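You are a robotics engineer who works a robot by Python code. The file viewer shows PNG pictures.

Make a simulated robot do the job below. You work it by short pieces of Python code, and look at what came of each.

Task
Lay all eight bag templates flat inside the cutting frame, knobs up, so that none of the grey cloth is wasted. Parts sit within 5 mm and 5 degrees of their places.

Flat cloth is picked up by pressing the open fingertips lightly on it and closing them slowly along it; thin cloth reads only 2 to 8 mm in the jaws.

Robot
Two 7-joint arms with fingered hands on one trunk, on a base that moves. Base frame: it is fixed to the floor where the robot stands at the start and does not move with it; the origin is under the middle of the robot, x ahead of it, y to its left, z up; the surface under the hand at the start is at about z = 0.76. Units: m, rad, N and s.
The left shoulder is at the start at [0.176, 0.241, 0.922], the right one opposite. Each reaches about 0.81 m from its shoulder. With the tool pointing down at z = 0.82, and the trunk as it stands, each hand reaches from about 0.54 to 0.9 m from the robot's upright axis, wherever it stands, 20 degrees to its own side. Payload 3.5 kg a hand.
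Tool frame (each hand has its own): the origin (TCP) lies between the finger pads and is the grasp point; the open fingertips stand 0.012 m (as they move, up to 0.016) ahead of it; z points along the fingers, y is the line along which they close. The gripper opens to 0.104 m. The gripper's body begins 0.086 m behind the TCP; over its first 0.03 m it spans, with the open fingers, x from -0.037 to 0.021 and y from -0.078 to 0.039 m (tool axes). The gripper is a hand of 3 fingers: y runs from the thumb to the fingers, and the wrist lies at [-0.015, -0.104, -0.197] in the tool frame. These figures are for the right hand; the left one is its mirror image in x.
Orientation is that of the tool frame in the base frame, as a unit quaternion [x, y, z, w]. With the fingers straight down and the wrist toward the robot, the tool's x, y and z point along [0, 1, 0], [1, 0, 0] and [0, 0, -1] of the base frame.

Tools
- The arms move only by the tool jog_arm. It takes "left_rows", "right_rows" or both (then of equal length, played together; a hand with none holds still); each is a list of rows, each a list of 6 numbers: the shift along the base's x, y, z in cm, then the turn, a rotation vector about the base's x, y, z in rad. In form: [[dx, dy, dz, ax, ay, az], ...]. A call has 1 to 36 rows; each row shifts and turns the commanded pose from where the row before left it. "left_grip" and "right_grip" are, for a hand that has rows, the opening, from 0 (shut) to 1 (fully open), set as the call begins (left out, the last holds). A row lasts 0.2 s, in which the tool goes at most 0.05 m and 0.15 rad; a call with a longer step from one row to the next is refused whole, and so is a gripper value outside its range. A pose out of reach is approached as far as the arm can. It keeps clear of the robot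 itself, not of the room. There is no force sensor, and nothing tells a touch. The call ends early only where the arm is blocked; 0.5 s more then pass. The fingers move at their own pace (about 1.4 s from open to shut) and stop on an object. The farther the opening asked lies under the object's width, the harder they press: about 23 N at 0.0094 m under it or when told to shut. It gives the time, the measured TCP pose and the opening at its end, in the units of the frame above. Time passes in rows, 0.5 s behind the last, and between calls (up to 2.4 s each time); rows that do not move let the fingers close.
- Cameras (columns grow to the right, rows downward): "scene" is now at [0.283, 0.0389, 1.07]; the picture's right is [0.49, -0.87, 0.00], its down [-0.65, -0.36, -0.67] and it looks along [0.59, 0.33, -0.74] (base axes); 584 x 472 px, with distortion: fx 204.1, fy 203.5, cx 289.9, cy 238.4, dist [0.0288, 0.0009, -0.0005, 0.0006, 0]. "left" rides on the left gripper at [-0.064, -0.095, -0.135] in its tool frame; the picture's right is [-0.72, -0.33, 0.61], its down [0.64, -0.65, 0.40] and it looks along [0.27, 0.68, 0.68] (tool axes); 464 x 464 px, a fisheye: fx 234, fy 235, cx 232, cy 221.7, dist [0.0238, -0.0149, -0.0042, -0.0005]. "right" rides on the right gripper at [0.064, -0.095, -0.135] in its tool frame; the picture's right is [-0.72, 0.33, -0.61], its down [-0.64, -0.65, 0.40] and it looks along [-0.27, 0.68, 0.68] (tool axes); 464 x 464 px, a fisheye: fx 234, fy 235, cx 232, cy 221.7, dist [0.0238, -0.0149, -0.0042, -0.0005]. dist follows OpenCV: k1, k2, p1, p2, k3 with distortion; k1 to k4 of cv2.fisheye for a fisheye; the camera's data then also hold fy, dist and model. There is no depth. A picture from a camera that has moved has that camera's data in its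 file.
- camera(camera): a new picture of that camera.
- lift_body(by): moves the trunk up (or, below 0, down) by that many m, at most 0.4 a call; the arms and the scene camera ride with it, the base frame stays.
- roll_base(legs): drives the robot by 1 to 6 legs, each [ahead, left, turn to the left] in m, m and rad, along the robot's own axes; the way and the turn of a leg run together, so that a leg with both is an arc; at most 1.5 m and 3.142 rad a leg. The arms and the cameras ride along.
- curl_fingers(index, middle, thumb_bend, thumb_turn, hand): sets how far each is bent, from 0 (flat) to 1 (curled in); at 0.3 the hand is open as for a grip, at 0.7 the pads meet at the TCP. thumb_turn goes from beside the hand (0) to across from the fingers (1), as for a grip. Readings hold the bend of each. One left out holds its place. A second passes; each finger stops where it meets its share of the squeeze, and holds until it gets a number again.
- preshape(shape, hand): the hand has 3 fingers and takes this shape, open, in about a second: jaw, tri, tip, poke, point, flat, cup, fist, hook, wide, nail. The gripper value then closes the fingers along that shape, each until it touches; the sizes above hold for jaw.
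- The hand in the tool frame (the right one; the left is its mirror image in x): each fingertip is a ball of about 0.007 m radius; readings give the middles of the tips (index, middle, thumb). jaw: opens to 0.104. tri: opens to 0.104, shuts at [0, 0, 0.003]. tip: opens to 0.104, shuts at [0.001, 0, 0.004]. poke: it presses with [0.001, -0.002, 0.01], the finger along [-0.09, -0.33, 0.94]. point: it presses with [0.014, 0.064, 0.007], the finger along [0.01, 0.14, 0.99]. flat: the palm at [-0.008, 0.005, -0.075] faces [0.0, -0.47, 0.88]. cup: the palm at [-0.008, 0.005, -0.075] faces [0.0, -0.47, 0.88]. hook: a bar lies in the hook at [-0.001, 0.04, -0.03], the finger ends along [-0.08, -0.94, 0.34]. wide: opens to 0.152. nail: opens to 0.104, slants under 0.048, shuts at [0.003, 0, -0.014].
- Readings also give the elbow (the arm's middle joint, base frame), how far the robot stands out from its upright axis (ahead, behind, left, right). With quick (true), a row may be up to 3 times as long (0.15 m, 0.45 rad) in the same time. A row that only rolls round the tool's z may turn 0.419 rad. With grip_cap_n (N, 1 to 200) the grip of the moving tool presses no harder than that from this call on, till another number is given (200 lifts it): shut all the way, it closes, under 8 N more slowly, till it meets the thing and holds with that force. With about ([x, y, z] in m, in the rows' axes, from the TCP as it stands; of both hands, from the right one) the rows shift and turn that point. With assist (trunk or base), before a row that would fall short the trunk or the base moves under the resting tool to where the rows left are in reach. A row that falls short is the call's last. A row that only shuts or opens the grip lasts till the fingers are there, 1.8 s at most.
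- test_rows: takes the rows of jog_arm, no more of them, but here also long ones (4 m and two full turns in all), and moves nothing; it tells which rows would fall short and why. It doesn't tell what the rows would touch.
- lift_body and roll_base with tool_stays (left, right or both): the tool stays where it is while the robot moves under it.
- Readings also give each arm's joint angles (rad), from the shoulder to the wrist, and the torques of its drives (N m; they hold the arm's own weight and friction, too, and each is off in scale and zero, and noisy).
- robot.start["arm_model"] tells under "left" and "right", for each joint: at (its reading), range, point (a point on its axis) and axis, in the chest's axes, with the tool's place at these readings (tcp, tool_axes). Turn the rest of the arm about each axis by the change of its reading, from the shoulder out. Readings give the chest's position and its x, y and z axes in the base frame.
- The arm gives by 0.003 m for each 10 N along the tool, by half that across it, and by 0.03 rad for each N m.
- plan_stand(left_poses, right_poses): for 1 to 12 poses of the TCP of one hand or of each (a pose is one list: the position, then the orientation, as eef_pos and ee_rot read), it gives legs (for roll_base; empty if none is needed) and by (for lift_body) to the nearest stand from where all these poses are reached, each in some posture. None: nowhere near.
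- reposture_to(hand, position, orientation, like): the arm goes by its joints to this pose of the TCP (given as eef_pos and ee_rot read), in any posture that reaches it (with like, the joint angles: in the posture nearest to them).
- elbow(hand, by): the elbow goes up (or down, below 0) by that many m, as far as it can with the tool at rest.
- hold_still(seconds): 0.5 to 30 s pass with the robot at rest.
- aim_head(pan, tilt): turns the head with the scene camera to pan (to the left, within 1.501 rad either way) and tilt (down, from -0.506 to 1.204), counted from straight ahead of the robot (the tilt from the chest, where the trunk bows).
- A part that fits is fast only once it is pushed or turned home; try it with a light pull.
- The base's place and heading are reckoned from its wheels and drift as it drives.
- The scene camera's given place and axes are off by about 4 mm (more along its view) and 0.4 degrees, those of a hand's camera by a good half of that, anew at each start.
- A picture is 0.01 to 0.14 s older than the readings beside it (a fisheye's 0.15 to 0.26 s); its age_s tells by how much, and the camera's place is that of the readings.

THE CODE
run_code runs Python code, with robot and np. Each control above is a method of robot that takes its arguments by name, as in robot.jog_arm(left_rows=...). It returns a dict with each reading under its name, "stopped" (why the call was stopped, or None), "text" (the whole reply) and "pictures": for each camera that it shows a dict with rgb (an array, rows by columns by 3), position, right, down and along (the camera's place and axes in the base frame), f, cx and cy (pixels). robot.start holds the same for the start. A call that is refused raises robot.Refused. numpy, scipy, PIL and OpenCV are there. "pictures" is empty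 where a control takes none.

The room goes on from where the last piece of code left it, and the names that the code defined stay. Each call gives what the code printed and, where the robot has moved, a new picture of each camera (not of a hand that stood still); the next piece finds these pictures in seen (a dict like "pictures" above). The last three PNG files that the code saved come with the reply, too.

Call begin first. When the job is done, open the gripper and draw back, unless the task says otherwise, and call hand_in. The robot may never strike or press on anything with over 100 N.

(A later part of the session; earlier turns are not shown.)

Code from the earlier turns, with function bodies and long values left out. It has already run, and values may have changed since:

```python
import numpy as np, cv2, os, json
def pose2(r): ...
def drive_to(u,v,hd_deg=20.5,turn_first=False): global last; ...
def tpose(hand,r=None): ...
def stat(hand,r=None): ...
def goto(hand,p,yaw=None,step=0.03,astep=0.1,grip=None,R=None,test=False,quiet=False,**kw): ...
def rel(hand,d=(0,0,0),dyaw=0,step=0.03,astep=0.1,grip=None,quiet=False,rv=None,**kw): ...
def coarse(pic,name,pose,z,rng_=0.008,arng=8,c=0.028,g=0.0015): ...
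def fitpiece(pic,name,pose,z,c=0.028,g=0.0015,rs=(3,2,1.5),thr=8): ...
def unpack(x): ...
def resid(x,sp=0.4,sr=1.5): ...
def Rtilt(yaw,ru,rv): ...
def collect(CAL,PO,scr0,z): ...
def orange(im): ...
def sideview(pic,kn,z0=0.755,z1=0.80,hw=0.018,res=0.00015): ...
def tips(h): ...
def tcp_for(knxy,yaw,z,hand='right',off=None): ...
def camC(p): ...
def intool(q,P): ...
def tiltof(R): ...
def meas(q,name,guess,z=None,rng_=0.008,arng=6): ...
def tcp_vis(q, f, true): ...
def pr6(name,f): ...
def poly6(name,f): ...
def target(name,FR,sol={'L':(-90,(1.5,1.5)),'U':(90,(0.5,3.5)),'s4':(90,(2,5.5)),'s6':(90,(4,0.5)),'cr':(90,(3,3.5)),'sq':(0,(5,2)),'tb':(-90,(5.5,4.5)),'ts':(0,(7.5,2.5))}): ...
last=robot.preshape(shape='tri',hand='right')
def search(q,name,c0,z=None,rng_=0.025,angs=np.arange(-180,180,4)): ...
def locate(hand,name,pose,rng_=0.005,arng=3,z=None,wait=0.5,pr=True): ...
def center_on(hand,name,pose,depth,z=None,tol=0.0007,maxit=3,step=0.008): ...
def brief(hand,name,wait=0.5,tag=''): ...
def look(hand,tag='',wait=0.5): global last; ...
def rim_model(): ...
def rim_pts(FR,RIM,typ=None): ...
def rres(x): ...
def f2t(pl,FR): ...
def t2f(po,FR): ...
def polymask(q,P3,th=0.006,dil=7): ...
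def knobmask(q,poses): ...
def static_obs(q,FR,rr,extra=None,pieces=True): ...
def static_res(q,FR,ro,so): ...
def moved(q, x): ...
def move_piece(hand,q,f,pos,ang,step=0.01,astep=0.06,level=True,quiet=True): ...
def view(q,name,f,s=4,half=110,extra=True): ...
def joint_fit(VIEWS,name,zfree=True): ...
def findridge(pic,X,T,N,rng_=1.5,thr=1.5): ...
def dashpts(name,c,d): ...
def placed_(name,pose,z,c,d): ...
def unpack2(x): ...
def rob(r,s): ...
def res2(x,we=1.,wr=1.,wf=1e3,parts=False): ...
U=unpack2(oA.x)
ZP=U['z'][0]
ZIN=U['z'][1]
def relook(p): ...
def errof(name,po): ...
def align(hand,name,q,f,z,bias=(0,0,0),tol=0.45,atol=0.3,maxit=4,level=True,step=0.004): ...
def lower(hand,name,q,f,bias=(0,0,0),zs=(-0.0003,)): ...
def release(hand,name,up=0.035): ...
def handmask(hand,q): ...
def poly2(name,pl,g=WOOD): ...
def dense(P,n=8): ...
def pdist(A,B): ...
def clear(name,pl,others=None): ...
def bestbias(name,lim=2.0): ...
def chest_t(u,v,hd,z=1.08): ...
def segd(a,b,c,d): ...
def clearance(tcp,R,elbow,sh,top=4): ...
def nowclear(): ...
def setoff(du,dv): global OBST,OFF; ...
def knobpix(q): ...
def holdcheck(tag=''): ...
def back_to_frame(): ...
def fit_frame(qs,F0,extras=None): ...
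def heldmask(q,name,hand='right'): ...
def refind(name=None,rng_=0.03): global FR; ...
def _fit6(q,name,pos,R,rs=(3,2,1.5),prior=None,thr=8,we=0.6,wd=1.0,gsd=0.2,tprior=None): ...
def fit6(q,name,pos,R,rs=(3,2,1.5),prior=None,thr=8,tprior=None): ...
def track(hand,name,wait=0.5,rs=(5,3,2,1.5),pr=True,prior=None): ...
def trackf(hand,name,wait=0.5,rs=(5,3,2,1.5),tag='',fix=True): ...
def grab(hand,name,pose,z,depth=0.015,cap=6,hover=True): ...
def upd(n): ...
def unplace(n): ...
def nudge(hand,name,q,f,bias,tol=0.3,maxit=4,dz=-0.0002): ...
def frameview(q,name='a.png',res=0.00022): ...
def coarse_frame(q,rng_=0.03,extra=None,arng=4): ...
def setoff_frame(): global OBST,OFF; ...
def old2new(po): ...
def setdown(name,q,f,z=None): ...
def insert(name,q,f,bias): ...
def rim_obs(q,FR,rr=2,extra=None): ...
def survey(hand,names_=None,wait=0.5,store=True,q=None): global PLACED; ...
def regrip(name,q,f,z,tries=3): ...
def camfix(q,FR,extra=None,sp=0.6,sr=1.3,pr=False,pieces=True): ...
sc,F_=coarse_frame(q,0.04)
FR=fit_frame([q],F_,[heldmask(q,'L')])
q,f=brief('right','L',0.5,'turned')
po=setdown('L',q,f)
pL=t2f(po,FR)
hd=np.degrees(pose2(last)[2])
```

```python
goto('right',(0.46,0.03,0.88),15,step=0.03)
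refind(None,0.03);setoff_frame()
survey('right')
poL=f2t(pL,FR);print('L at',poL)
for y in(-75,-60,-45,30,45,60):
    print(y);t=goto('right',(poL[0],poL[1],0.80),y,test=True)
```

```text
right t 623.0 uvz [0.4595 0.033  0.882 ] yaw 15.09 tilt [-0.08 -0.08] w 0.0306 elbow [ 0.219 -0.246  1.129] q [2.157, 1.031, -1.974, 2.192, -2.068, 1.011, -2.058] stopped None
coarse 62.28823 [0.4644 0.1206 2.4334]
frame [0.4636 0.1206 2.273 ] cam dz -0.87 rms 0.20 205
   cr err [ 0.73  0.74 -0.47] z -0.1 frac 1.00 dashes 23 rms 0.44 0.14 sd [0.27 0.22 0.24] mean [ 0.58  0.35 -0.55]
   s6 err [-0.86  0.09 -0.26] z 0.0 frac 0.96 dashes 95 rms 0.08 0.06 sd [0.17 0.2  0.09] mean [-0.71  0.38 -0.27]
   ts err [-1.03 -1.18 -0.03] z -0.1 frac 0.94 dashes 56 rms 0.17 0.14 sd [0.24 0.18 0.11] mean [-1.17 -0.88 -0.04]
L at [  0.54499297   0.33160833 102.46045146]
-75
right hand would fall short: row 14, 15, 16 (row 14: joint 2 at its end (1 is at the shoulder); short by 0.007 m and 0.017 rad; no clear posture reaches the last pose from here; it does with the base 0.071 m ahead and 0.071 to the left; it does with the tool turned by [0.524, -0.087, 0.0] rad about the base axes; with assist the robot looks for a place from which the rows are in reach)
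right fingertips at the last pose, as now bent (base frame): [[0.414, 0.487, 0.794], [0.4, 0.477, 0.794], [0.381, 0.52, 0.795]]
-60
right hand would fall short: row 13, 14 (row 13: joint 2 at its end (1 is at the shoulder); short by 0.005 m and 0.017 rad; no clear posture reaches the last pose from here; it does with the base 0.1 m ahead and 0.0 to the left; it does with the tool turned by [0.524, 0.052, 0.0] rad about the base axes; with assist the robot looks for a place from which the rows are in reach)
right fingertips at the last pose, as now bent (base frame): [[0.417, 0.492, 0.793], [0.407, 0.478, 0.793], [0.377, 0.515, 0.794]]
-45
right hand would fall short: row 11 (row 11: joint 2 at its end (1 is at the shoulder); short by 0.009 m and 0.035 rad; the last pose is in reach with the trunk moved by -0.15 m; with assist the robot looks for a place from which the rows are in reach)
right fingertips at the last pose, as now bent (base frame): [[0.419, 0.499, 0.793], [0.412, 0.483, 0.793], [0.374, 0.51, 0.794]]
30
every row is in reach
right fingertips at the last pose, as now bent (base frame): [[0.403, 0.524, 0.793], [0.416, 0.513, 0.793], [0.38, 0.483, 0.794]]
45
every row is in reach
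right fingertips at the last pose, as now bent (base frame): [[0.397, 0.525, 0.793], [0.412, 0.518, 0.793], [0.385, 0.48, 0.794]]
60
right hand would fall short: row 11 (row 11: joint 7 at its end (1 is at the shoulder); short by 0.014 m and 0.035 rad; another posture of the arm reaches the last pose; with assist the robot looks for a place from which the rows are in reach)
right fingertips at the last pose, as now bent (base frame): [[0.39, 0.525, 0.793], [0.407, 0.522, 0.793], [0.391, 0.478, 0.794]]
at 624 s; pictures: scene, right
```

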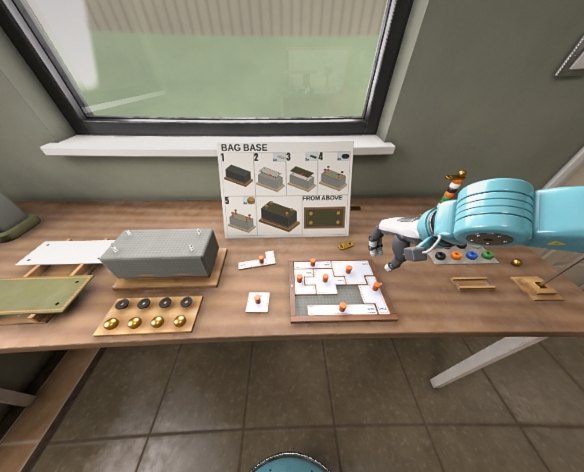

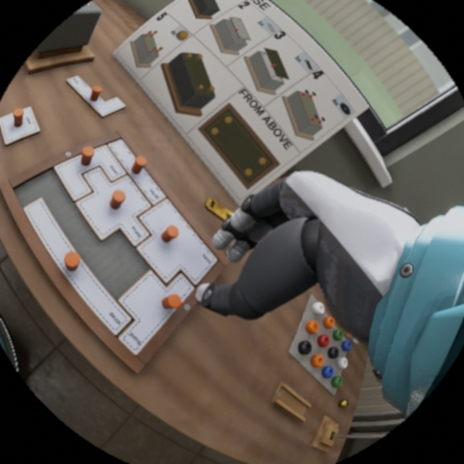

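```python
goto('right',(0.52,0.25,0.86),0,step=0.03,quiet=True)
goto('right',(poL[0],poL[1],0.83),0,step=0.02);nowclear()
q,f=locate('right','L',poL);poL=f['pose']
for y in(-40,-35,-30,-25,50,55):
    print(y);t=goto('right',(poL[0],poL[1],0.78),y,test=True)
```

```text
right t 628.3 uvz [0.5444 0.3313 0.8264] yaw -0.14 tilt [ 0.26 -0.38] w 0.0306 elbow [0.344 0.058 1.078] q [1.845, -0.093, -1.803, 1.223, -2.133, 1.244, -1.642] stopped None
  clear [(0.084, 'cam', 'bagF'), (0.084, 'cam', 'bagR'), (0.103, 'cam', 'bagM'), (0.11, 'wrist', 'bagF')]
L pos [0.5448 0.3308 0.7654] ang 102.46 tilt [ 0.07 -0.08] rms 0.21 frac 0.77 sd [0.14 0.08 0.32 0.15 0.16 0.1 ] in tool [-0.12 -1.02 60.76]
   tcp [0.5456 0.3308 0.8262] yaw -0.04 tilt [ 0.13 -0.25]
-40
every row is in reach
right fingertips at the last pose, as now bent (base frame): [[0.422, 0.501, 0.777], [0.416, 0.485, 0.777], [0.376, 0.509, 0.778]]
-35
every row is in reach
right fingertips at the last pose, as now bent (base frame): [[0.422, 0.503, 0.777], [0.418, 0.487, 0.777], [0.375, 0.507, 0.778]]
-30
every row is in reach
right fingertips at the last pose, as now bent (base frame): [[0.421, 0.505, 0.777], [0.419, 0.488, 0.777], [0.375, 0.504, 0.778]]
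-25
every row is in reach
right fingertips at the last pose, as now bent (base frame): [[0.421, 0.507, 0.777], [0.42, 0.49, 0.777], [0.375, 0.502, 0.777]]
50
every row is in reach
right fingertips at the last pose, as now bent (base frame): [[0.398, 0.525, 0.777], [0.414, 0.52, 0.777], [0.39, 0.479, 0.778]]
55
every row is in reach
right fingertips at the last pose, as now bent (base frame): [[0.396, 0.525, 0.777], [0.412, 0.521, 0.777], [0.392, 0.479, 0.778]]
at 629 s; pictures: scene, right
```

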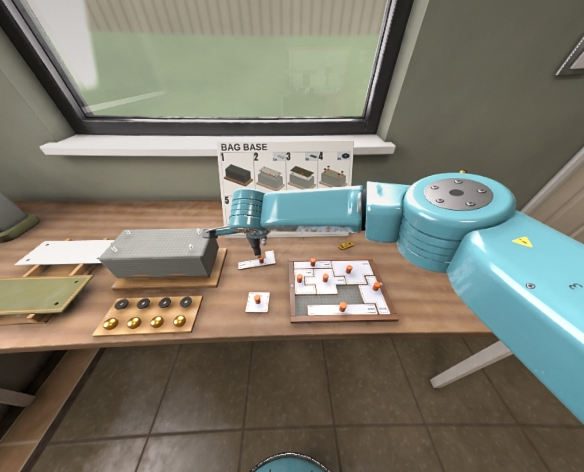

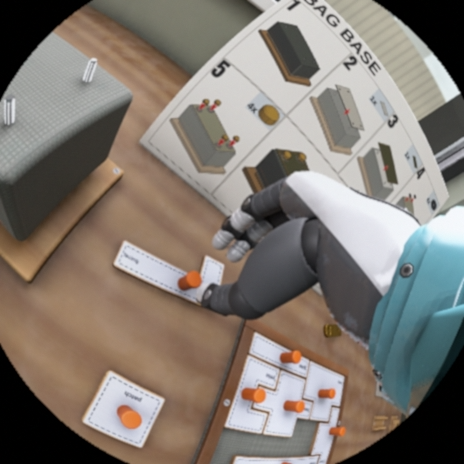

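```python
goto('right',(poL[0],poL[1],0.825),-33,step=0.02);nowclear()
q,f=grab('right','L',poL,ZP);nowclear()
rel('right',(0,0,0.008),step=0.002,quiet=True)
for j in range(2): q,f=brief('right','L',0.8,'up')
p,R=tpose('right')
goto('right',(0.545,0.32,p[2]+0.002),51,step=0.01,astep=0.07)
q,f=brief('right','L',0.5,'turned')
poL=setdown('L',q,f);print(poL)
```

```text
right t 630.4 uvz [0.5465 0.3301 0.8259] yaw -33.00 tilt [0.33 0.11] w 0.0306 elbow [0.319 0.13  1.052] q [1.724, -0.335, -1.655, 0.822, -2.232, 1.593, -1.37] stopped None
  clear [(0.061, 'cam', 'bagR'), (0.064, 'cam', 'bagF'), (0.064, 'cam', 'bagM'), (0.074, 'cam', 'pin')]
L pos [0.5442 0.3318 0.7647] ang 102.43 tilt [0.19 0.06] rms 0.24 frac 0.84 sd [0.08 0.12 0.28 0.15 0.16 0.08] in tool [ 0.11 -3.43 60.28]
   tcp [0.5471 0.3296 0.825 ] yaw -32.79 tilt [0.21 0.02]
L pos [0.5449 0.3316 0.7659] ang 102.53 tilt [0.25 0.06] rms 0.25 frac 0.66 sd [0.08 0.13 0.27 0.15 0.16 0.08] in tool [ 0.48 -1.29 31.84]
   tcp [0.5458 0.3304 0.7978] yaw -32.71 tilt [0.15 0.09]
L pos [0.545  0.3315 0.766 ] ang 102.52 tilt [0.23 0.05] rms 0.25 frac 0.66 sd [0.08 0.13 0.27 0.15 0.16 0.08] in tool [ 0.44 -1.22 31.89]
   tcp [0.5458 0.3304 0.7979] yaw -32.71 tilt [0.15 0.08]
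L pos [0.5428 0.3318 0.7669] ang 102.54 tilt [ 0.12 -0.03] rms 0.30 frac 0.49 sd [0.12 0.14 0.4  0.16 0.17 0.1 ] in tool [-0.46  1.31 13.44]
   tcp [0.542  0.3328 0.7803] yaw -32.72 tilt [0.22 0.01]
L pos [0.5444 0.331  0.7669] ang 102.57 tilt [ 0.12 -0.03] rms 0.32 frac 0.49 sd [0.12 0.13 0.41 0.16 0.17 0.11] in tool [-0.26  0.05 14.55]
   tcp [0.5445 0.3312 0.7815] yaw -32.70 tilt [0.19 0.01]
closed t 639.1 pos [0.5442 0.3333 0.767 ] ang 104.33 tilt [1.6 1.5] tool [ 1.6 -1.3 14.4] slip [ 2.1  0.5 -1.8] fr 0.54 rms 0.27 w 0.0047 [[8.8, 9.6], [-9.2, 7.7], [0.4, -12.1]]
  clear [(0.02, 'cam', 'bagR'), (0.023, 'cam', 'bagF'), (0.026, 'cam', 'bagM'), (0.051, 'cam', 'pin')]
up t 641.1 pos [0.5426 0.3334 0.7757] ang 103.91 tilt [1.3 0.3] tool [ 1.2 -1.3 14.3] slip [-1.2  0.4  0.4] fr 0.46 rms 0.35 w 0.0056 [[8.8, 9.6], [-9.2, 7.7], [0.4, -12.1]]
up t 641.9 pos [0.5427 0.3334 0.7757] ang 103.91 tilt [1.3 0.3] tool [ 1.2 -1.3 14.3] slip [-0.  0.  0.] fr 0.46 rms 0.36 w 0.0056 [[8.8, 9.6], [-9.2, 7.7], [0.4, -12.1]]
right t 646.5 uvz [0.5467 0.3192 0.7919] yaw 50.74 tilt [ 0.14 -0.21] w 0.0055 elbow [ 0.345 -0.004  1.031] q [1.672, 0.124, -1.644, 1.215, -1.868, 0.806, -2.827] stopped None
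turned t 647.0 pos [0.5451 0.3205 0.7788] ang -172.59 tilt [0.1 1.1] tool [ 1.2 -1.3 14.4] slip [-0.1 -0.   0. ] fr 0.47 rms 0.30 w 0.0055 [[8.8, 9.6], [-9.2, 7.7], [0.4, -12.1]]
down t 649.3 pos [0.5442 0.3195 0.7654] ang -172.72 tilt [0.8 2. ] tool [ 1.8 -1.3 14. ] slip [0.1 1.2 0.1] fr 0.53 rms 0.36 w 0.0059 [[8.8, 9.6], [-8.3, 6.6], [1.4, -11.6]]
L pos [0.5448 0.3205 0.7659] ang -173.18 tilt [-0.    0.16] rms 0.17 frac 0.71 sd [0.13 0.07 0.28 0.16 0.15 0.08] in tool [ 0.73 -0.97 52.85]
   tcp [0.5458 0.3205 0.8188] yaw 50.69 tilt [ 0.26 -0.11]
[   0.54475581    0.32047177 -173.18299242]
at 653 s; pictures: scene, right
```

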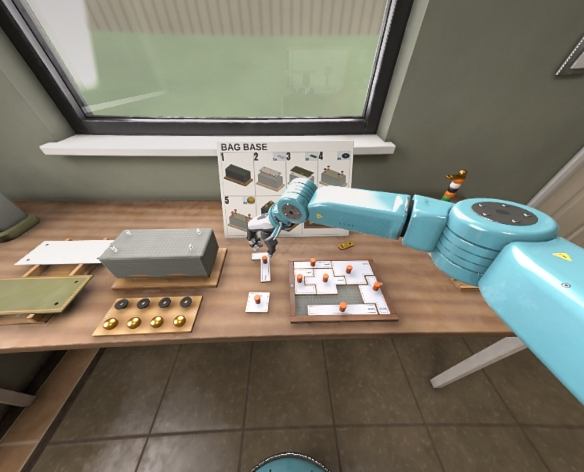

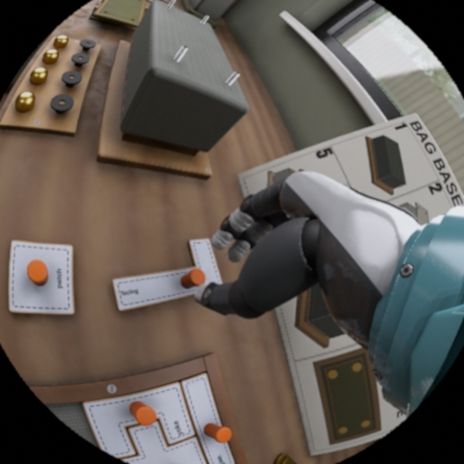

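```python
tg=target('L',FR);print(tg)
for y in(46,52,57):
    print(y);t=goto('right',(tg[0],tg[1],0.784),y,test=True)
goto('right',(poL[0],poL[1],0.825),-37,step=0.02);nowclear()
q,f=grab('right','L',poL,ZP);nowclear()
rel('right',(0,0,0.006),step=0.002,quiet=True)
for j in range(3): q,f=brief('right','L',0.8,'up')
```

```text
[  0.41870351   0.18907876 -87.72702882]
46
every row is in reach
right fingertips at the last pose, as now bent (base frame): [[0.328, 0.347, 0.779], [0.345, 0.341, 0.779], [0.319, 0.302, 0.78]]
52
every row is in reach
right fingertips at the last pose, as now bent (base frame): [[0.326, 0.347, 0.779], [0.343, 0.343, 0.779], [0.321, 0.301, 0.78]]
57
every row is in reach
right fingertips at the last pose, as now bent (base frame): [[0.324, 0.347, 0.779], [0.342, 0.344, 0.779], [0.323, 0.301, 0.78]]
right t 656.7 uvz [0.5467 0.3192 0.8256] yaw -36.92 tilt [0.08 0.14] w 0.0288 elbow [0.318 0.125 1.049] q [1.721, -0.325, -1.63, 0.827, -2.244, 1.648, -1.325] stopped None
  clear [(0.064, 'cam', 'bagR'), (0.065, 'cam', 'bagM'), (0.068, 'cam', 'bagF'), (0.074, 'cam', 'pin')]
L pos [0.5438 0.3208 0.7643] ang -173.02 tilt [ 0.07 -0.06] rms 0.16 frac 0.88 sd [0.07 0.11 0.2  0.15 0.14 0.09] in tool [-0.9  -2.71 60.29]
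   tcp [0.5466 0.3197 0.8246] yaw -36.88 tilt [0.12 0.02]
L pos [0.5432 0.3203 0.7647] ang -173.04 tilt [-0.08 -0.08] rms 0.25 frac 0.84 sd [0.06 0.1  0.16 0.14 0.13 0.09] in tool [ 1.49 -1.19 31.11]
   tcp [0.5433 0.3184 0.7958] yaw -36.96 tilt [0.15 0.11]
L pos [0.5433 0.3203 0.7646] ang -173.04 tilt [-0.08 -0.09] rms 0.24 frac 0.84 sd [0.06 0.1  0.16 0.14 0.13 0.09] in tool [ 1.51 -1.23 31.16]
   tcp [0.5434 0.3183 0.7958] yaw -36.97 tilt [0.15 0.11]
L pos [0.5429 0.3203 0.7643] ang -172.99 tilt [-0.08 -0.02] rms 0.30 frac 0.66 sd [0.06 0.1  0.14 0.15 0.13 0.1 ] in tool [-0.59 -0.98 14.47]
   tcp [0.544  0.3202 0.7788] yaw -36.92 tilt [0.02 0.13]
L pos [0.544  0.32   0.7656] ang -172.95 tilt [-0.03 -0.09] rms 0.38 frac 0.67 sd [0.06 0.1  0.15 0.15 0.13 0.1 ] in tool [ 0.2  -0.38 15.35]
   tcp [0.5443 0.3197 0.7809] yaw -36.90 tilt [0.   0.11]
closed t 664.8 pos [0.5443 0.3182 0.7655] ang -173.40 tilt [-0.3  0.1] tool [-1.1  1.1 15.4] slip [-0.  -0.4  0.5] fr 0.77 rms 0.29 w 0.0042 [[9.0, 8.9], [-7.6, 11.2], [-0.1, -11.2]]
  clear [(0.025, 'cam', 'bagR'), (0.028, 'cam', 'bagM'), (0.03, 'cam', 'bagF'), (0.052, 'cam', 'bagB')]
up t 666.5 pos [0.5425 0.3182 0.7712] ang -173.37 tilt [-0.8  0.1] tool [-1.1  1.1 15.3] slip [-0.3 -0.3 -0. ] fr 0.77 rms 0.33 w 0.0042 [[9.3, 8.9], [-7.6, 11.2], [-0.1, -11.2]]
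up t 667.3 pos [0.5426 0.3183 0.7711] ang -175.96 tilt [-0.6  0.6] tool [-1.   1.2 15.4] slip [ 0.5 -0.2  2.6] fr 0.73 rms 0.33 w 0.0035 [[8.9, 10.6], [-8.6, 10.8], [0.7, -10.2]]
up t 668.1 pos [0.5427 0.3181 0.7715] ang -177.46 tilt [-2.1  0.1] tool [-1.1  1.3 15. ] slip [-1.4 -0.9  1.5] fr 0.74 rms 0.31 w 0.0046 [[8.7, 8.7], [-9.0, 11.1], [0.7, -10.2]]
at 668 s; pictures: scene, right
```

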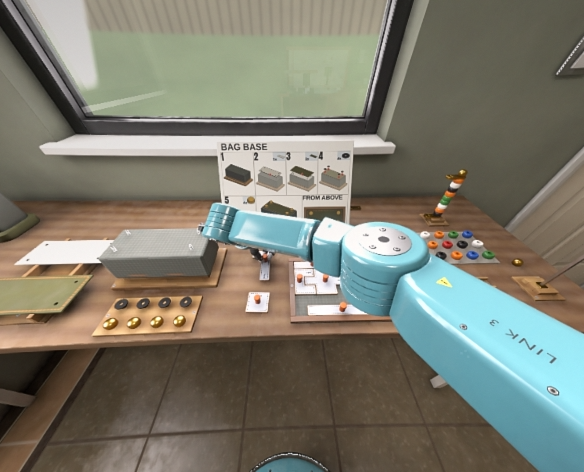

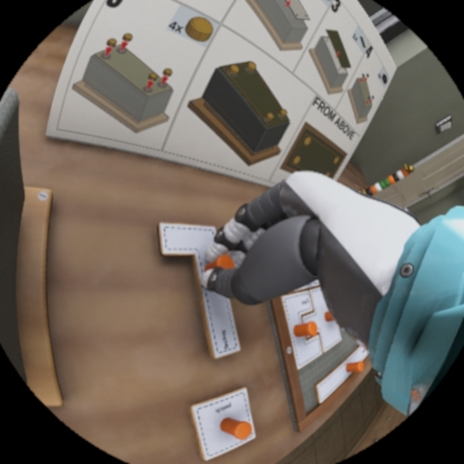

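```python
p,R=tpose('right')
goto('right',(0.545,0.333,p[2]+0.002),0,step=0.01,astep=0.07)
q,f=brief('right','L',0.5,'turned')
poL=setdown('L',q,f);print(poL)
yy=poL[2]+126
goto('right',(poL[0],poL[1],0.815),yy,step=0.02);nowclear()
q,f=grab('right','L',poL,ZP)
rel('right',(0,0,0.006),step=0.002,quiet=True)
for j in range(3): q,f=brief('right','L',0.8,'up')
```

```text
right t 670.7 uvz [0.5453 0.3334 0.7909] yaw -0.14 tilt [ 0.04 -0.25] w 0.0038 elbow [0.336 0.067 1.022] q [1.635, -0.099, -1.63, 1.171, -2.37, 1.319, -1.726] stopped None
turned t 671.2 pos [0.5459 0.3323 0.7732] ang -139.29 tilt [-3.6  0.6] tool [-1.7  1.2 15.3] slip [ 2.2 -2.  -1.4] fr 0.73 rms 0.33 w 0.0038 [[9.4, 8.8], [-8.9, 11.1], [0.4, -10.7]]
down t 672.9 pos [0.5468 0.3323 0.7668] ang -136.38 tilt [-0.5 -0.5] tool [-1.4  0.9 14.8] slip [-1.   3.2 -2.9] fr 0.75 rms 0.29 w 0.0048 [[9.0, 8.9], [-9.0, 11.3], [0.4, -10.7]]
down t 673.8 pos [0.5466 0.3325 0.7649] ang -136.40 tilt [-0. -0.] tool [-1.4  1.  14.7] slip [0.5 0.5 0.1] fr 0.74 rms 0.27 w 0.0048 [[9.5, 7.6], [-9.0, 11.3], [0.4, -10.7]]
L pos [0.5455 0.3324 0.7644] ang -136.50 tilt [-0.02 -0.  ] rms 0.17 frac 0.86 sd [0.11 0.07 0.19 0.15 0.14 0.09] in tool [-1.63  0.87 53.8 ]
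   tcp [0.5445 0.334  0.8182] yaw -0.13 tilt [ 0.01 -0.22]
[   0.54553526    0.33242472 -136.50439398]
right t 678.5 uvz [0.5457 0.3318 0.8143] yaw -10.52 tilt [0.14 0.21] w 0.0295 elbow [0.336 0.08  1.036] q [1.679, -0.155, -1.604, 1.11, -2.334, 1.45, -1.609] stopped None
  clear [(0.062, 'cam', 'bagF'), (0.062, 'cam', 'bagR'), (0.078, 'cam', 'bagM'), (0.096, 'wrist', 'bagF')]
L pos [0.5467 0.3314 0.7638] ang -136.42 tilt [ 0.11 -0.06] rms 0.17 frac 0.84 sd [0.1  0.08 0.2  0.15 0.13 0.09] in tool [ 0.02  0.57 49.05]
   tcp [0.5463 0.3313 0.8128] yaw -10.44 tilt [0.25 0.22]
L pos [0.546  0.3332 0.7649] ang -136.38 tilt [ 0.08 -0.07] rms 0.23 frac 0.81 sd [0.1  0.08 0.18 0.14 0.12 0.09] in tool [-1.8  -1.16 31.66]
   tcp [0.5476 0.3347 0.7966] yaw -10.39 tilt [0.2 0.2]
L pos [0.546  0.3333 0.7648] ang -136.37 tilt [ 0.08 -0.09] rms 0.23 frac 0.81 sd [0.1  0.08 0.18 0.14 0.12 0.09] in tool [-1.72 -1.31 31.78]
   tcp [0.5477 0.3346 0.7966] yaw -10.39 tilt [0.2  0.19]
L pos [0.547  0.3316 0.7654] ang -136.56 tilt [ 0.05 -0.1 ] rms 0.27 frac 0.67 sd [0.1  0.07 0.16 0.14 0.12 0.09] in tool [ 1.16  1.33 15.61]
   tcp [0.5455 0.3306 0.781 ] yaw -10.51 tilt [0.26 0.16]
L pos [0.5446 0.3316 0.7643] ang -136.34 tilt [ 0.08 -0.05] rms 0.25 frac 0.65 sd [0.1  0.07 0.16 0.14 0.13 0.09] in tool [-0.18  0.57 15.64]
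   tcp [0.5441 0.3318 0.78  ] yaw -10.37 tilt [0.19 0.28]
closed t 687.0 pos [0.5452 0.3326 0.7646] ang -138.16 tilt [1.  0.7] tool [ 1.1  0.9 15.5] slip [0.9 0.8 1.8] fr 0.76 rms 0.25 w 0.005 [[9.6, 11.1], [-8.5, 8.6], [0.2, -11.4]]
up t 689.0 pos [0.5462 0.3335 0.7693] ang -136.49 tilt [0.4 1.5] tool [ 1.4  0.9 15.3] slip [ 0.7 -0.7 -1.7] fr 0.75 rms 0.27 w 0.005 [[9.1, 11.0], [-8.0, 7.6], [1.5, -11.1]]
up t 689.8 pos [0.5467 0.3336 0.7693] ang -136.06 tilt [1.  0.8] tool [ 1.5  1.3 15.3] slip [-0.6  0.7 -0.4] fr 0.78 rms 0.25 w 0.0044 [[8.5, 11.4], [-8.0, 7.6], [0.1, -9.8]]
up t 690.6 pos [0.5467 0.3335 0.7693] ang -136.05 tilt [0.9 0.8] tool [ 1.6  1.3 15.3] slip [-0. -0. -0.] fr 0.78 rms 0.26 w 0.0044 [[8.5, 11.4], [-8.0, 7.6], [0.1, -9.8]]
at 691 s; pictures: scene, right
```

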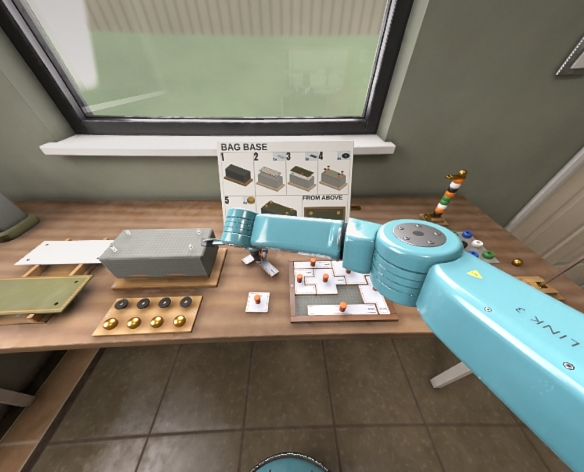

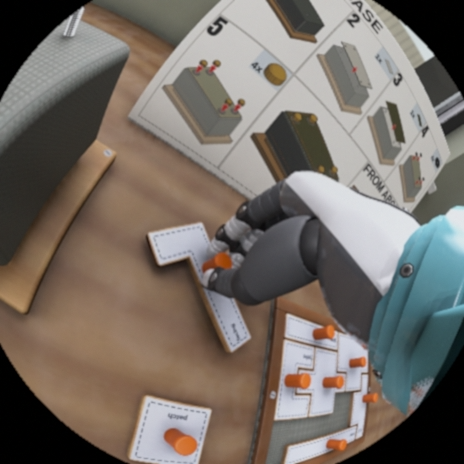

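```python
for j in range(3): q,f=brief('right','L',1.5,'wait')
if abs(f['pt'][0]-0.0004)>0.0014:
    q,f=regrip('L',q,f,ZP)
tg=target('L',FR);print(tg,f['pt'])
bb,cl=bestbias('L');print(bb,cl)
```

```text
wait t 692.1 pos [0.5467 0.3336 0.7693] ang -136.05 tilt [0.9 0.8] tool [ 1.6  1.3 15.3] slip [-0. -0.  0.] fr 0.78 rms 0.26 w 0.0044 [[8.5, 11.4], [-8.0, 7.6], [0.1, -9.8]]
wait t 693.6 pos [0.5466 0.3336 0.7693] ang -136.06 tilt [0.9 0.8] tool [ 1.6  1.3 15.3] slip [ 0. -0.  0.] fr 0.78 rms 0.26 w 0.0044 [[8.5, 11.4], [-8.0, 7.6], [0.1, -9.8]]
wait t 695.1 pos [0.5466 0.3336 0.7693] ang -136.04 tilt [0.9 0.8] tool [ 1.6  1.3 15.3] slip [-0.  0. -0.] fr 0.78 rms 0.26 w 0.0044 [[8.5, 11.4], [-8.0, 7.6], [0.1, -9.8]]
[  0.41870351   0.18907876 -87.72702882] [0.00156115 0.00128469 0.01531165]
[0.25 0.   0.  ] {'wu': 1.75, 'wv': 1.2, 'cr': 1.87, 's6': 1.37, 'U': 2.26}
at 695 s; pictures: scene
```

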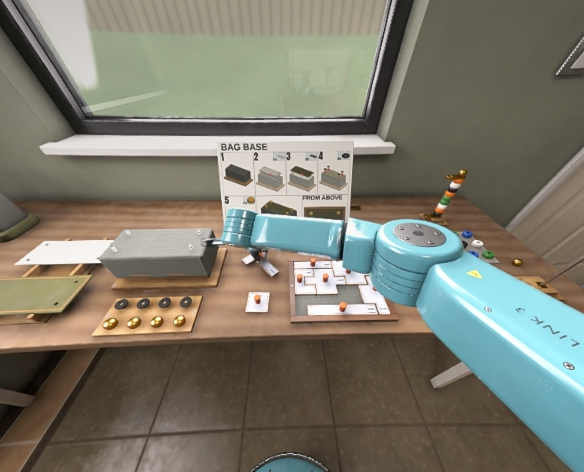

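```python
move_piece('right',q,f,[0.546,0.333,0.803],f['ang'],step=0.008,level=False)
q,f=brief('right','L',0.5,'up')
move_piece('right',q,f,[tg[0],tg[1],0.803],tg[2],step=0.015,level=False)
q,f=brief('right','L',0.5,'over');stat('right')
q=refind('L',0.006);setoff_frame()
q,f=trackf('right','L');frameview(q)
```

```text
up t 697.0 pos [0.5466 0.3319 0.8025] ang -138.99 tilt [1.5 1.7] tool [ 1.5  1.3 15.5] slip [1.2 0.3 2.8] fr 0.76 rms 0.34 w 0.0042 [[8.5, 11.4], [-8.4, 7.8], [1.0, -10.5]]
over t 700.9 pos [0.4217 0.1904 0.8041] ang -85.11 tilt [1.  2.3] tool [ 1.4  0.9 15.2] slip [-1.2  1.1 -2.7] fr 0.75 rms 0.31 w 0.0054 [[9.4, 10.3], [-8.4, 7.8], [-0.1, -11.8]]
right t 700.9 uvz [0.4227 0.1888 0.8197] yaw 40.65 tilt [-0.06  0.32] w 0.0054 elbow [ 0.298 -0.162  1.049] q [1.714, 0.677, -1.667, 2.129, -2.225, 1.04, -2.215] stopped None
coarse 40.673817 [0.4636 0.1206 2.773 ]
frame [0.4648 0.1206 2.292 ] cam dz 0.36 rms 0.19 168
 t 701.9 err [1.96 1.3  2.58] z 35.8 tilt [1.1 2.3] tool [ 1.4  0.9 15.2] slip [0. 0. 0.] fr 0.75 d59 rms 0.31 0.07 sd [0.14 0.06 0.19] yaw 40.7 ('fix', [-0.0, -0.0, 0.2, 0.0, -0.2, -0.1], 45, 0)
at 702 s; pictures: scene, right, a.png
```

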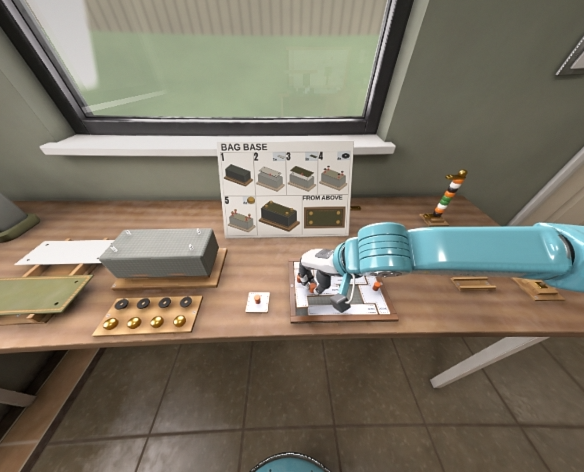

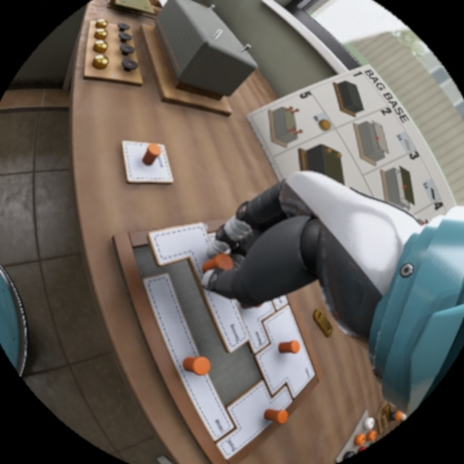

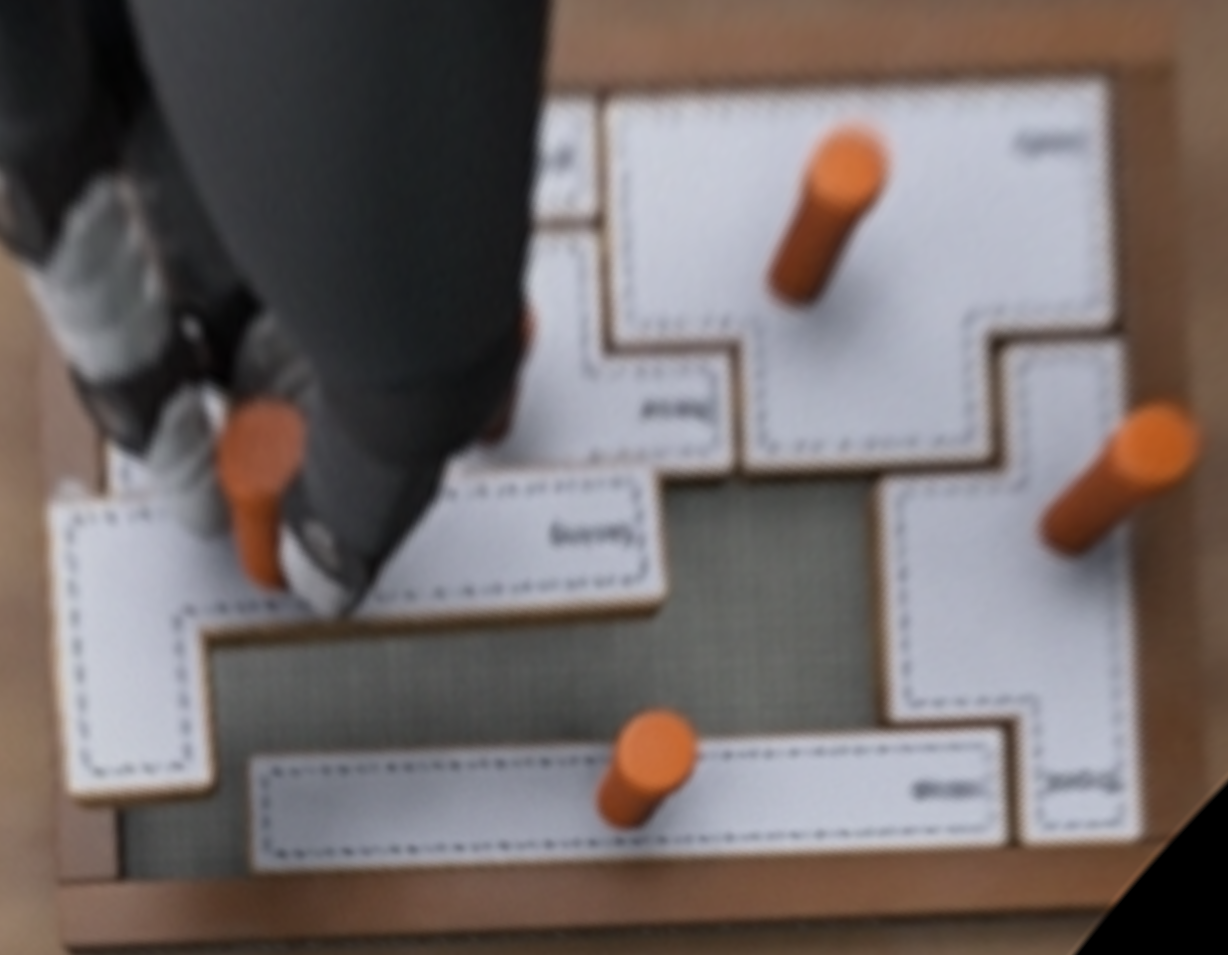

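```python
q,f=align('right','L',q,f,ZIN+0.012,bias=bb,maxit=1)
q,f=align('right','L',q,f,ZIN+0.0075,bias=bb)
print(f['err'],f['tilt'])
frameview(q)
```

```text
al t 703.9 err [-1.59  0.83  0.43] z 11.7 tilt [-0.1 -0. ] tool [ 1.4  0.9 15.1] slip [-0.1  0.   0. ] fr 0.65 d59 rms 0.42 0.08 sd [0.15 0.05 0.19] yaw 38.5 ('fix', [0.5, 0.8, 0.0, 0.5, -0.3, 1.0], 40, 0)
al t 705.1 err [-1.3  -1.21 -0.12] z 6.1 tilt [-0.1 -0.3] tool [ 1.4  0.9 15.2] slip [-0.1 -0.1  0. ] fr 0.66 d59 rms 0.36 0.08 sd [0.15 0.05 0.19] yaw 38.0 ('fix', [0.4, 0.2, 0.5, 0.3, -0.8, 0.2], 40, 1)
al t 706.2 err [-0.02  0.09  0.01] z 7.4 tilt [-0.1 -0.2] tool [ 1.4  0.9 15.2] slip [ 0.1  0.1 -0. ] fr 0.63 d59 rms 0.42 0.07 sd [0.15 0.05 0.19] yaw 38.1 ('fix', [0.9, 1.7, 0.1, 2.0, -0.6, 0.1], 40, 1)
[-0.01806389  0.08705027  0.00533386] [-0.07388948 -0.17704908]
at 706 s; pictures: scene, right, a.png
```

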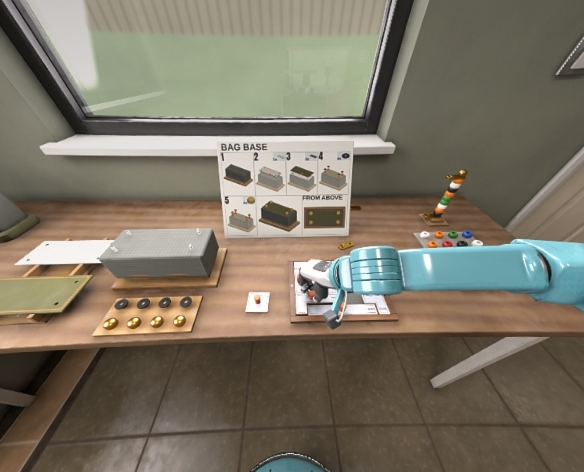

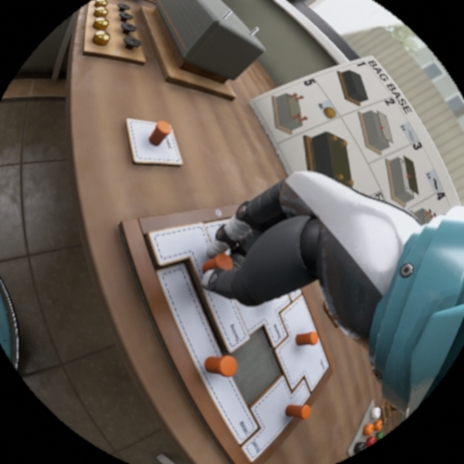

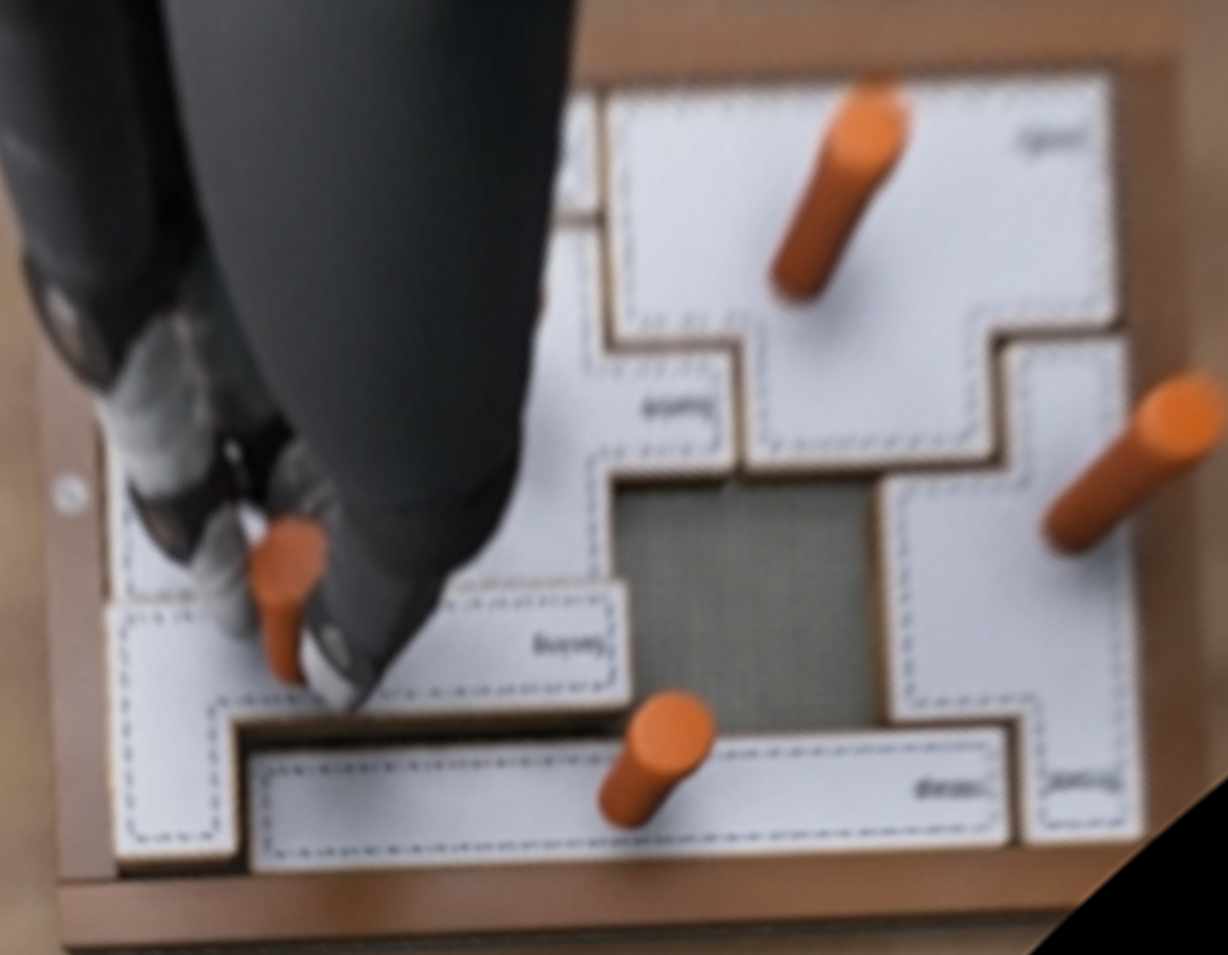

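```python
q,f,ok=insert('L',q,f,bb)
if ok:
    q,f=lower('right','L',q,f,bias=bb)
frameview(q)
```

```text
down t 707.2 err [ 1.25  0.19 -0.14] z 6.9 tilt [-0.2 -0.2] tool [ 1.4  0.9 15.1] slip [-0. -0.  0.] fr 0.62 d59 rms 0.42 0.07 sd [0.15 0.05 0.19] yaw 38.0 ('fix', [-0.2, 0.5, 0.7, 0.8, -0.7, 0.1], 40, 1)
nudge t 708.0 err [ 1.11  0.14 -0.1 ] z 6.0 tilt [-0.1 -0.1] tool [ 1.4  0.9 15.2] slip [ 0.  0. -0.] fr 0.60 d59 rms 0.40 0.07 sd [0.15 0.05 0.19] yaw 38.0 ('fix', [-0.2, 0.4, 0.0, 0.7, -0.1, 0.2], 39, 1)
nudge t 708.9 err [-1.81 -0.04 -0.1 ] z 4.0 tilt [-0.2 -0.4] tool [ 1.4  1.  15.2] slip [-0.1 -0.1  0.1] fr 0.65 d59 rms 0.45 0.08 sd [0.15 0.05 0.19] yaw 38.1 ('fix', [0.0, -0.3, 0.1, -0.2, -0.2, -0.3], 0, 0)
nudge t 709.9 err [ 1.75  0.01 -0.13] z 5.9 tilt [-0.1 -0.2] tool [ 1.4  0.9 15.1] slip [ 0.1  0.1 -0. ] fr 0.62 d59 rms 0.43 0.08 sd [0.15 0.05 0.19] yaw 38.0 ('fix', [-0.0, -0.3, 0.4, -0.3, -0.5, 0.2], 39, 1)
nudge t 710.9 err [ 0.54 -0.17 -0.07] z 6.0 tilt [-0.  -0.2] tool [ 1.4  0.9 15.1] slip [0. 0. 0.] fr 0.64 d59 rms 0.44 0.07 sd [0.15 0.05 0.19] yaw 38.0 ('fix', [0.1, 0.1, -0.4, 0.1, 0.2, 0.0], 40, 1)
down t 712.3 err [ 0.4  -0.12 -0.08] z 2.9 tilt [-0.1 -0.3] tool [ 1.4  0.9 15.2] slip [ 0.1 -0.1  0. ] fr 0.62 d59 rms 0.36 0.07 sd [0.15 0.05 0.19] yaw 38.1 ('fix', [1.4, 0.8, 0.3, 0.8, -0.9, 0.7], 39, 0)
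entered
down t 713.6 err [ 0.33  0.03 -0.12] z 1.0 tilt [0.3 0.3] tool [ 1.4  0.9 14.5] slip [0.1 0.6 0. ] fr 0.74 d59 rms 0.30 0.08 sd [0.15 0.05 0.19] yaw 38.1 ('fix', [1.3, 0.9, 0.2, 0.9, -0.8, 0.7], 39, 0)
at 714 s; pictures: scene, right, a.png
```

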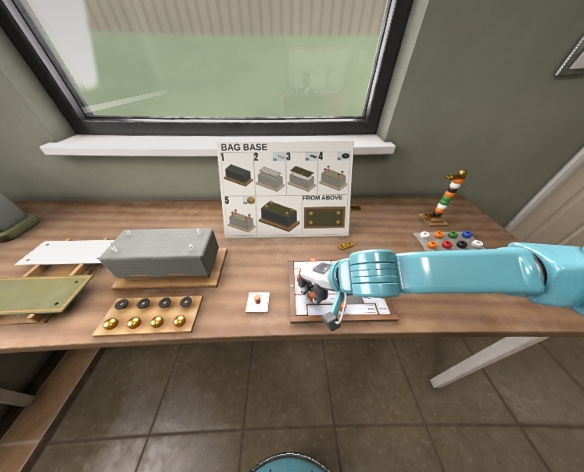

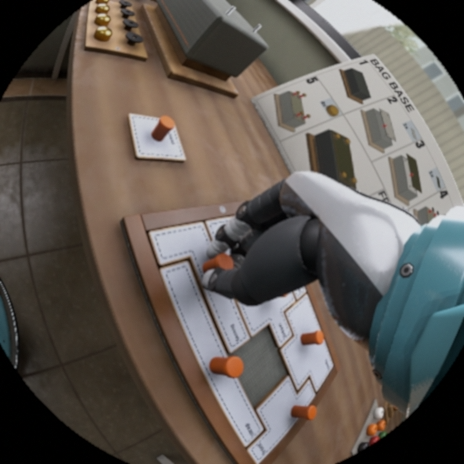

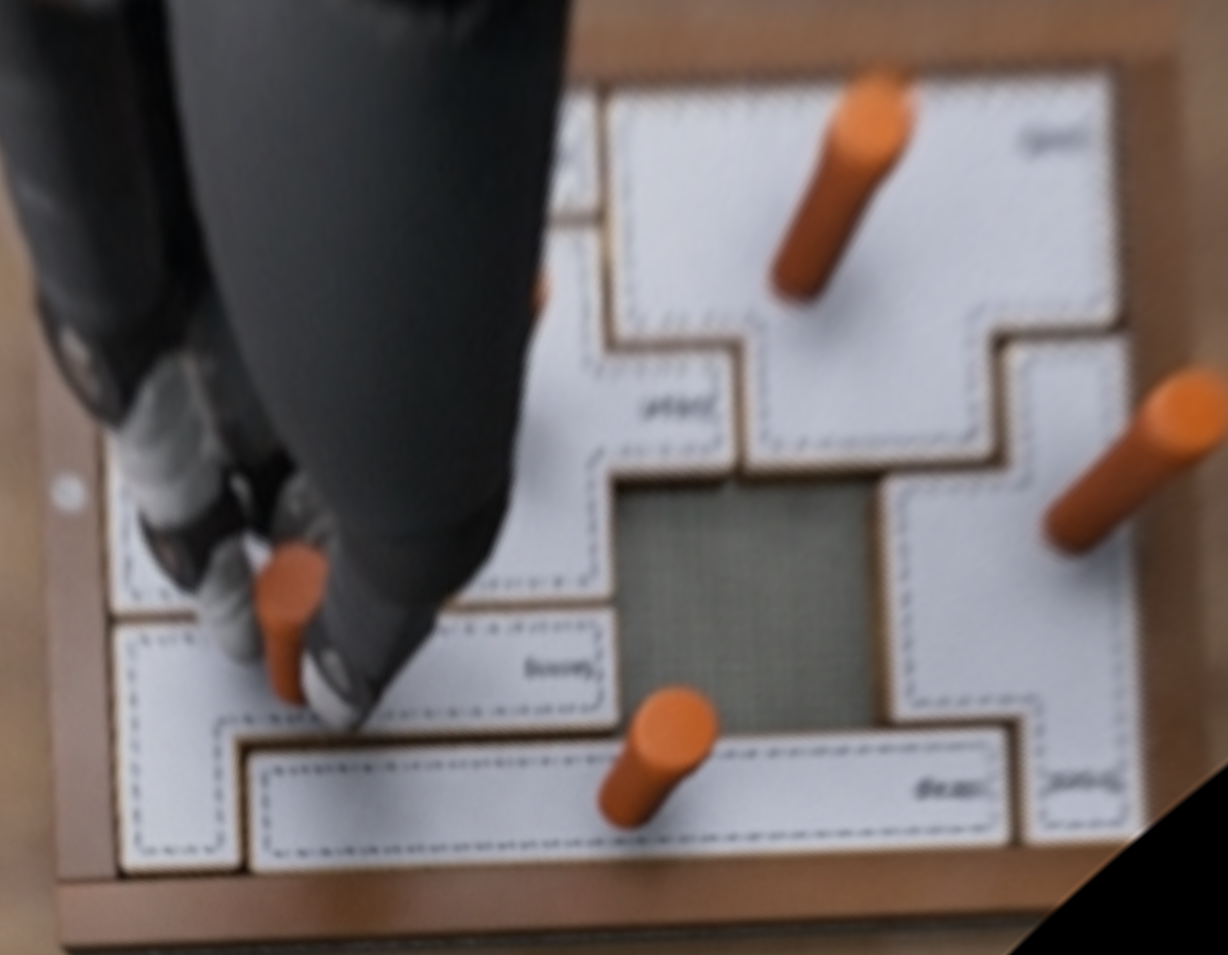

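```python
r=release('right','L',up=0.04)
q=look('right');frameview(q)
poS=old2new(U['pp'][3]);print(poS)
q,f=locate('right','sq',poS,rng_=0.02);poS=f['pose']
```

```text
open t 716.0 err [-0.12  0.52 -0.02] z 0.6 tilt [0.2 0.1] tool [ 2.   0.7 13.3] slip [-0.1 -0.1 -0.1] fr 0.68 d53 rms 0.24 0.09 sd [0.15 0.05 0.18] yaw 38.0 ('fix', [0.4, 0.0, -0.2, 0.5, -0.0, -0.4], 39, 0)
   cr err [ 0.92 -0.09 -0.77] z -0.0 frac 0.44 dashes 15 rms 0.33 0.06 sd [0.44 0.21 0.32] mean [ 0.6   0.28 -0.56]
   s6 err [-0.84  0.08 -0.23] z 0.1 frac 0.93 dashes 94 rms 0.14 0.07 sd [0.26 0.22 0.1 ] mean [-0.71  0.35 -0.27]
   U err [ 1.4  -0.29 -0.93] z -0.0 frac 0.32 dashes 15 rms 0.32 0.12 sd [0.44 0.25 0.48] mean [ 1.17 -0.02 -0.62]
   L err [ 0.33  0.21 -0.12] z 0.0 frac 0.84 dashes 68 rms 0.15 0.10 sd [0.3  0.16 0.12] mean [ 0.33  0.21 -0.12]
[ 0.41452679  0.32517574 -0.44680444]
sq pos [0.4129 0.3242 0.7642] ang -0.59 tilt [-0.01  0.01] rms 0.23 frac 0.88 sd [0.3  0.42 0.6  0.16 0.16 0.3 ] in tool [113.79  80.1   53.55]
   tcp [0.4181 0.1865 0.8213] yaw 38.01 tilt [-1.38 -1.88]
at 719 s; pictures: scene, right, a.png
```

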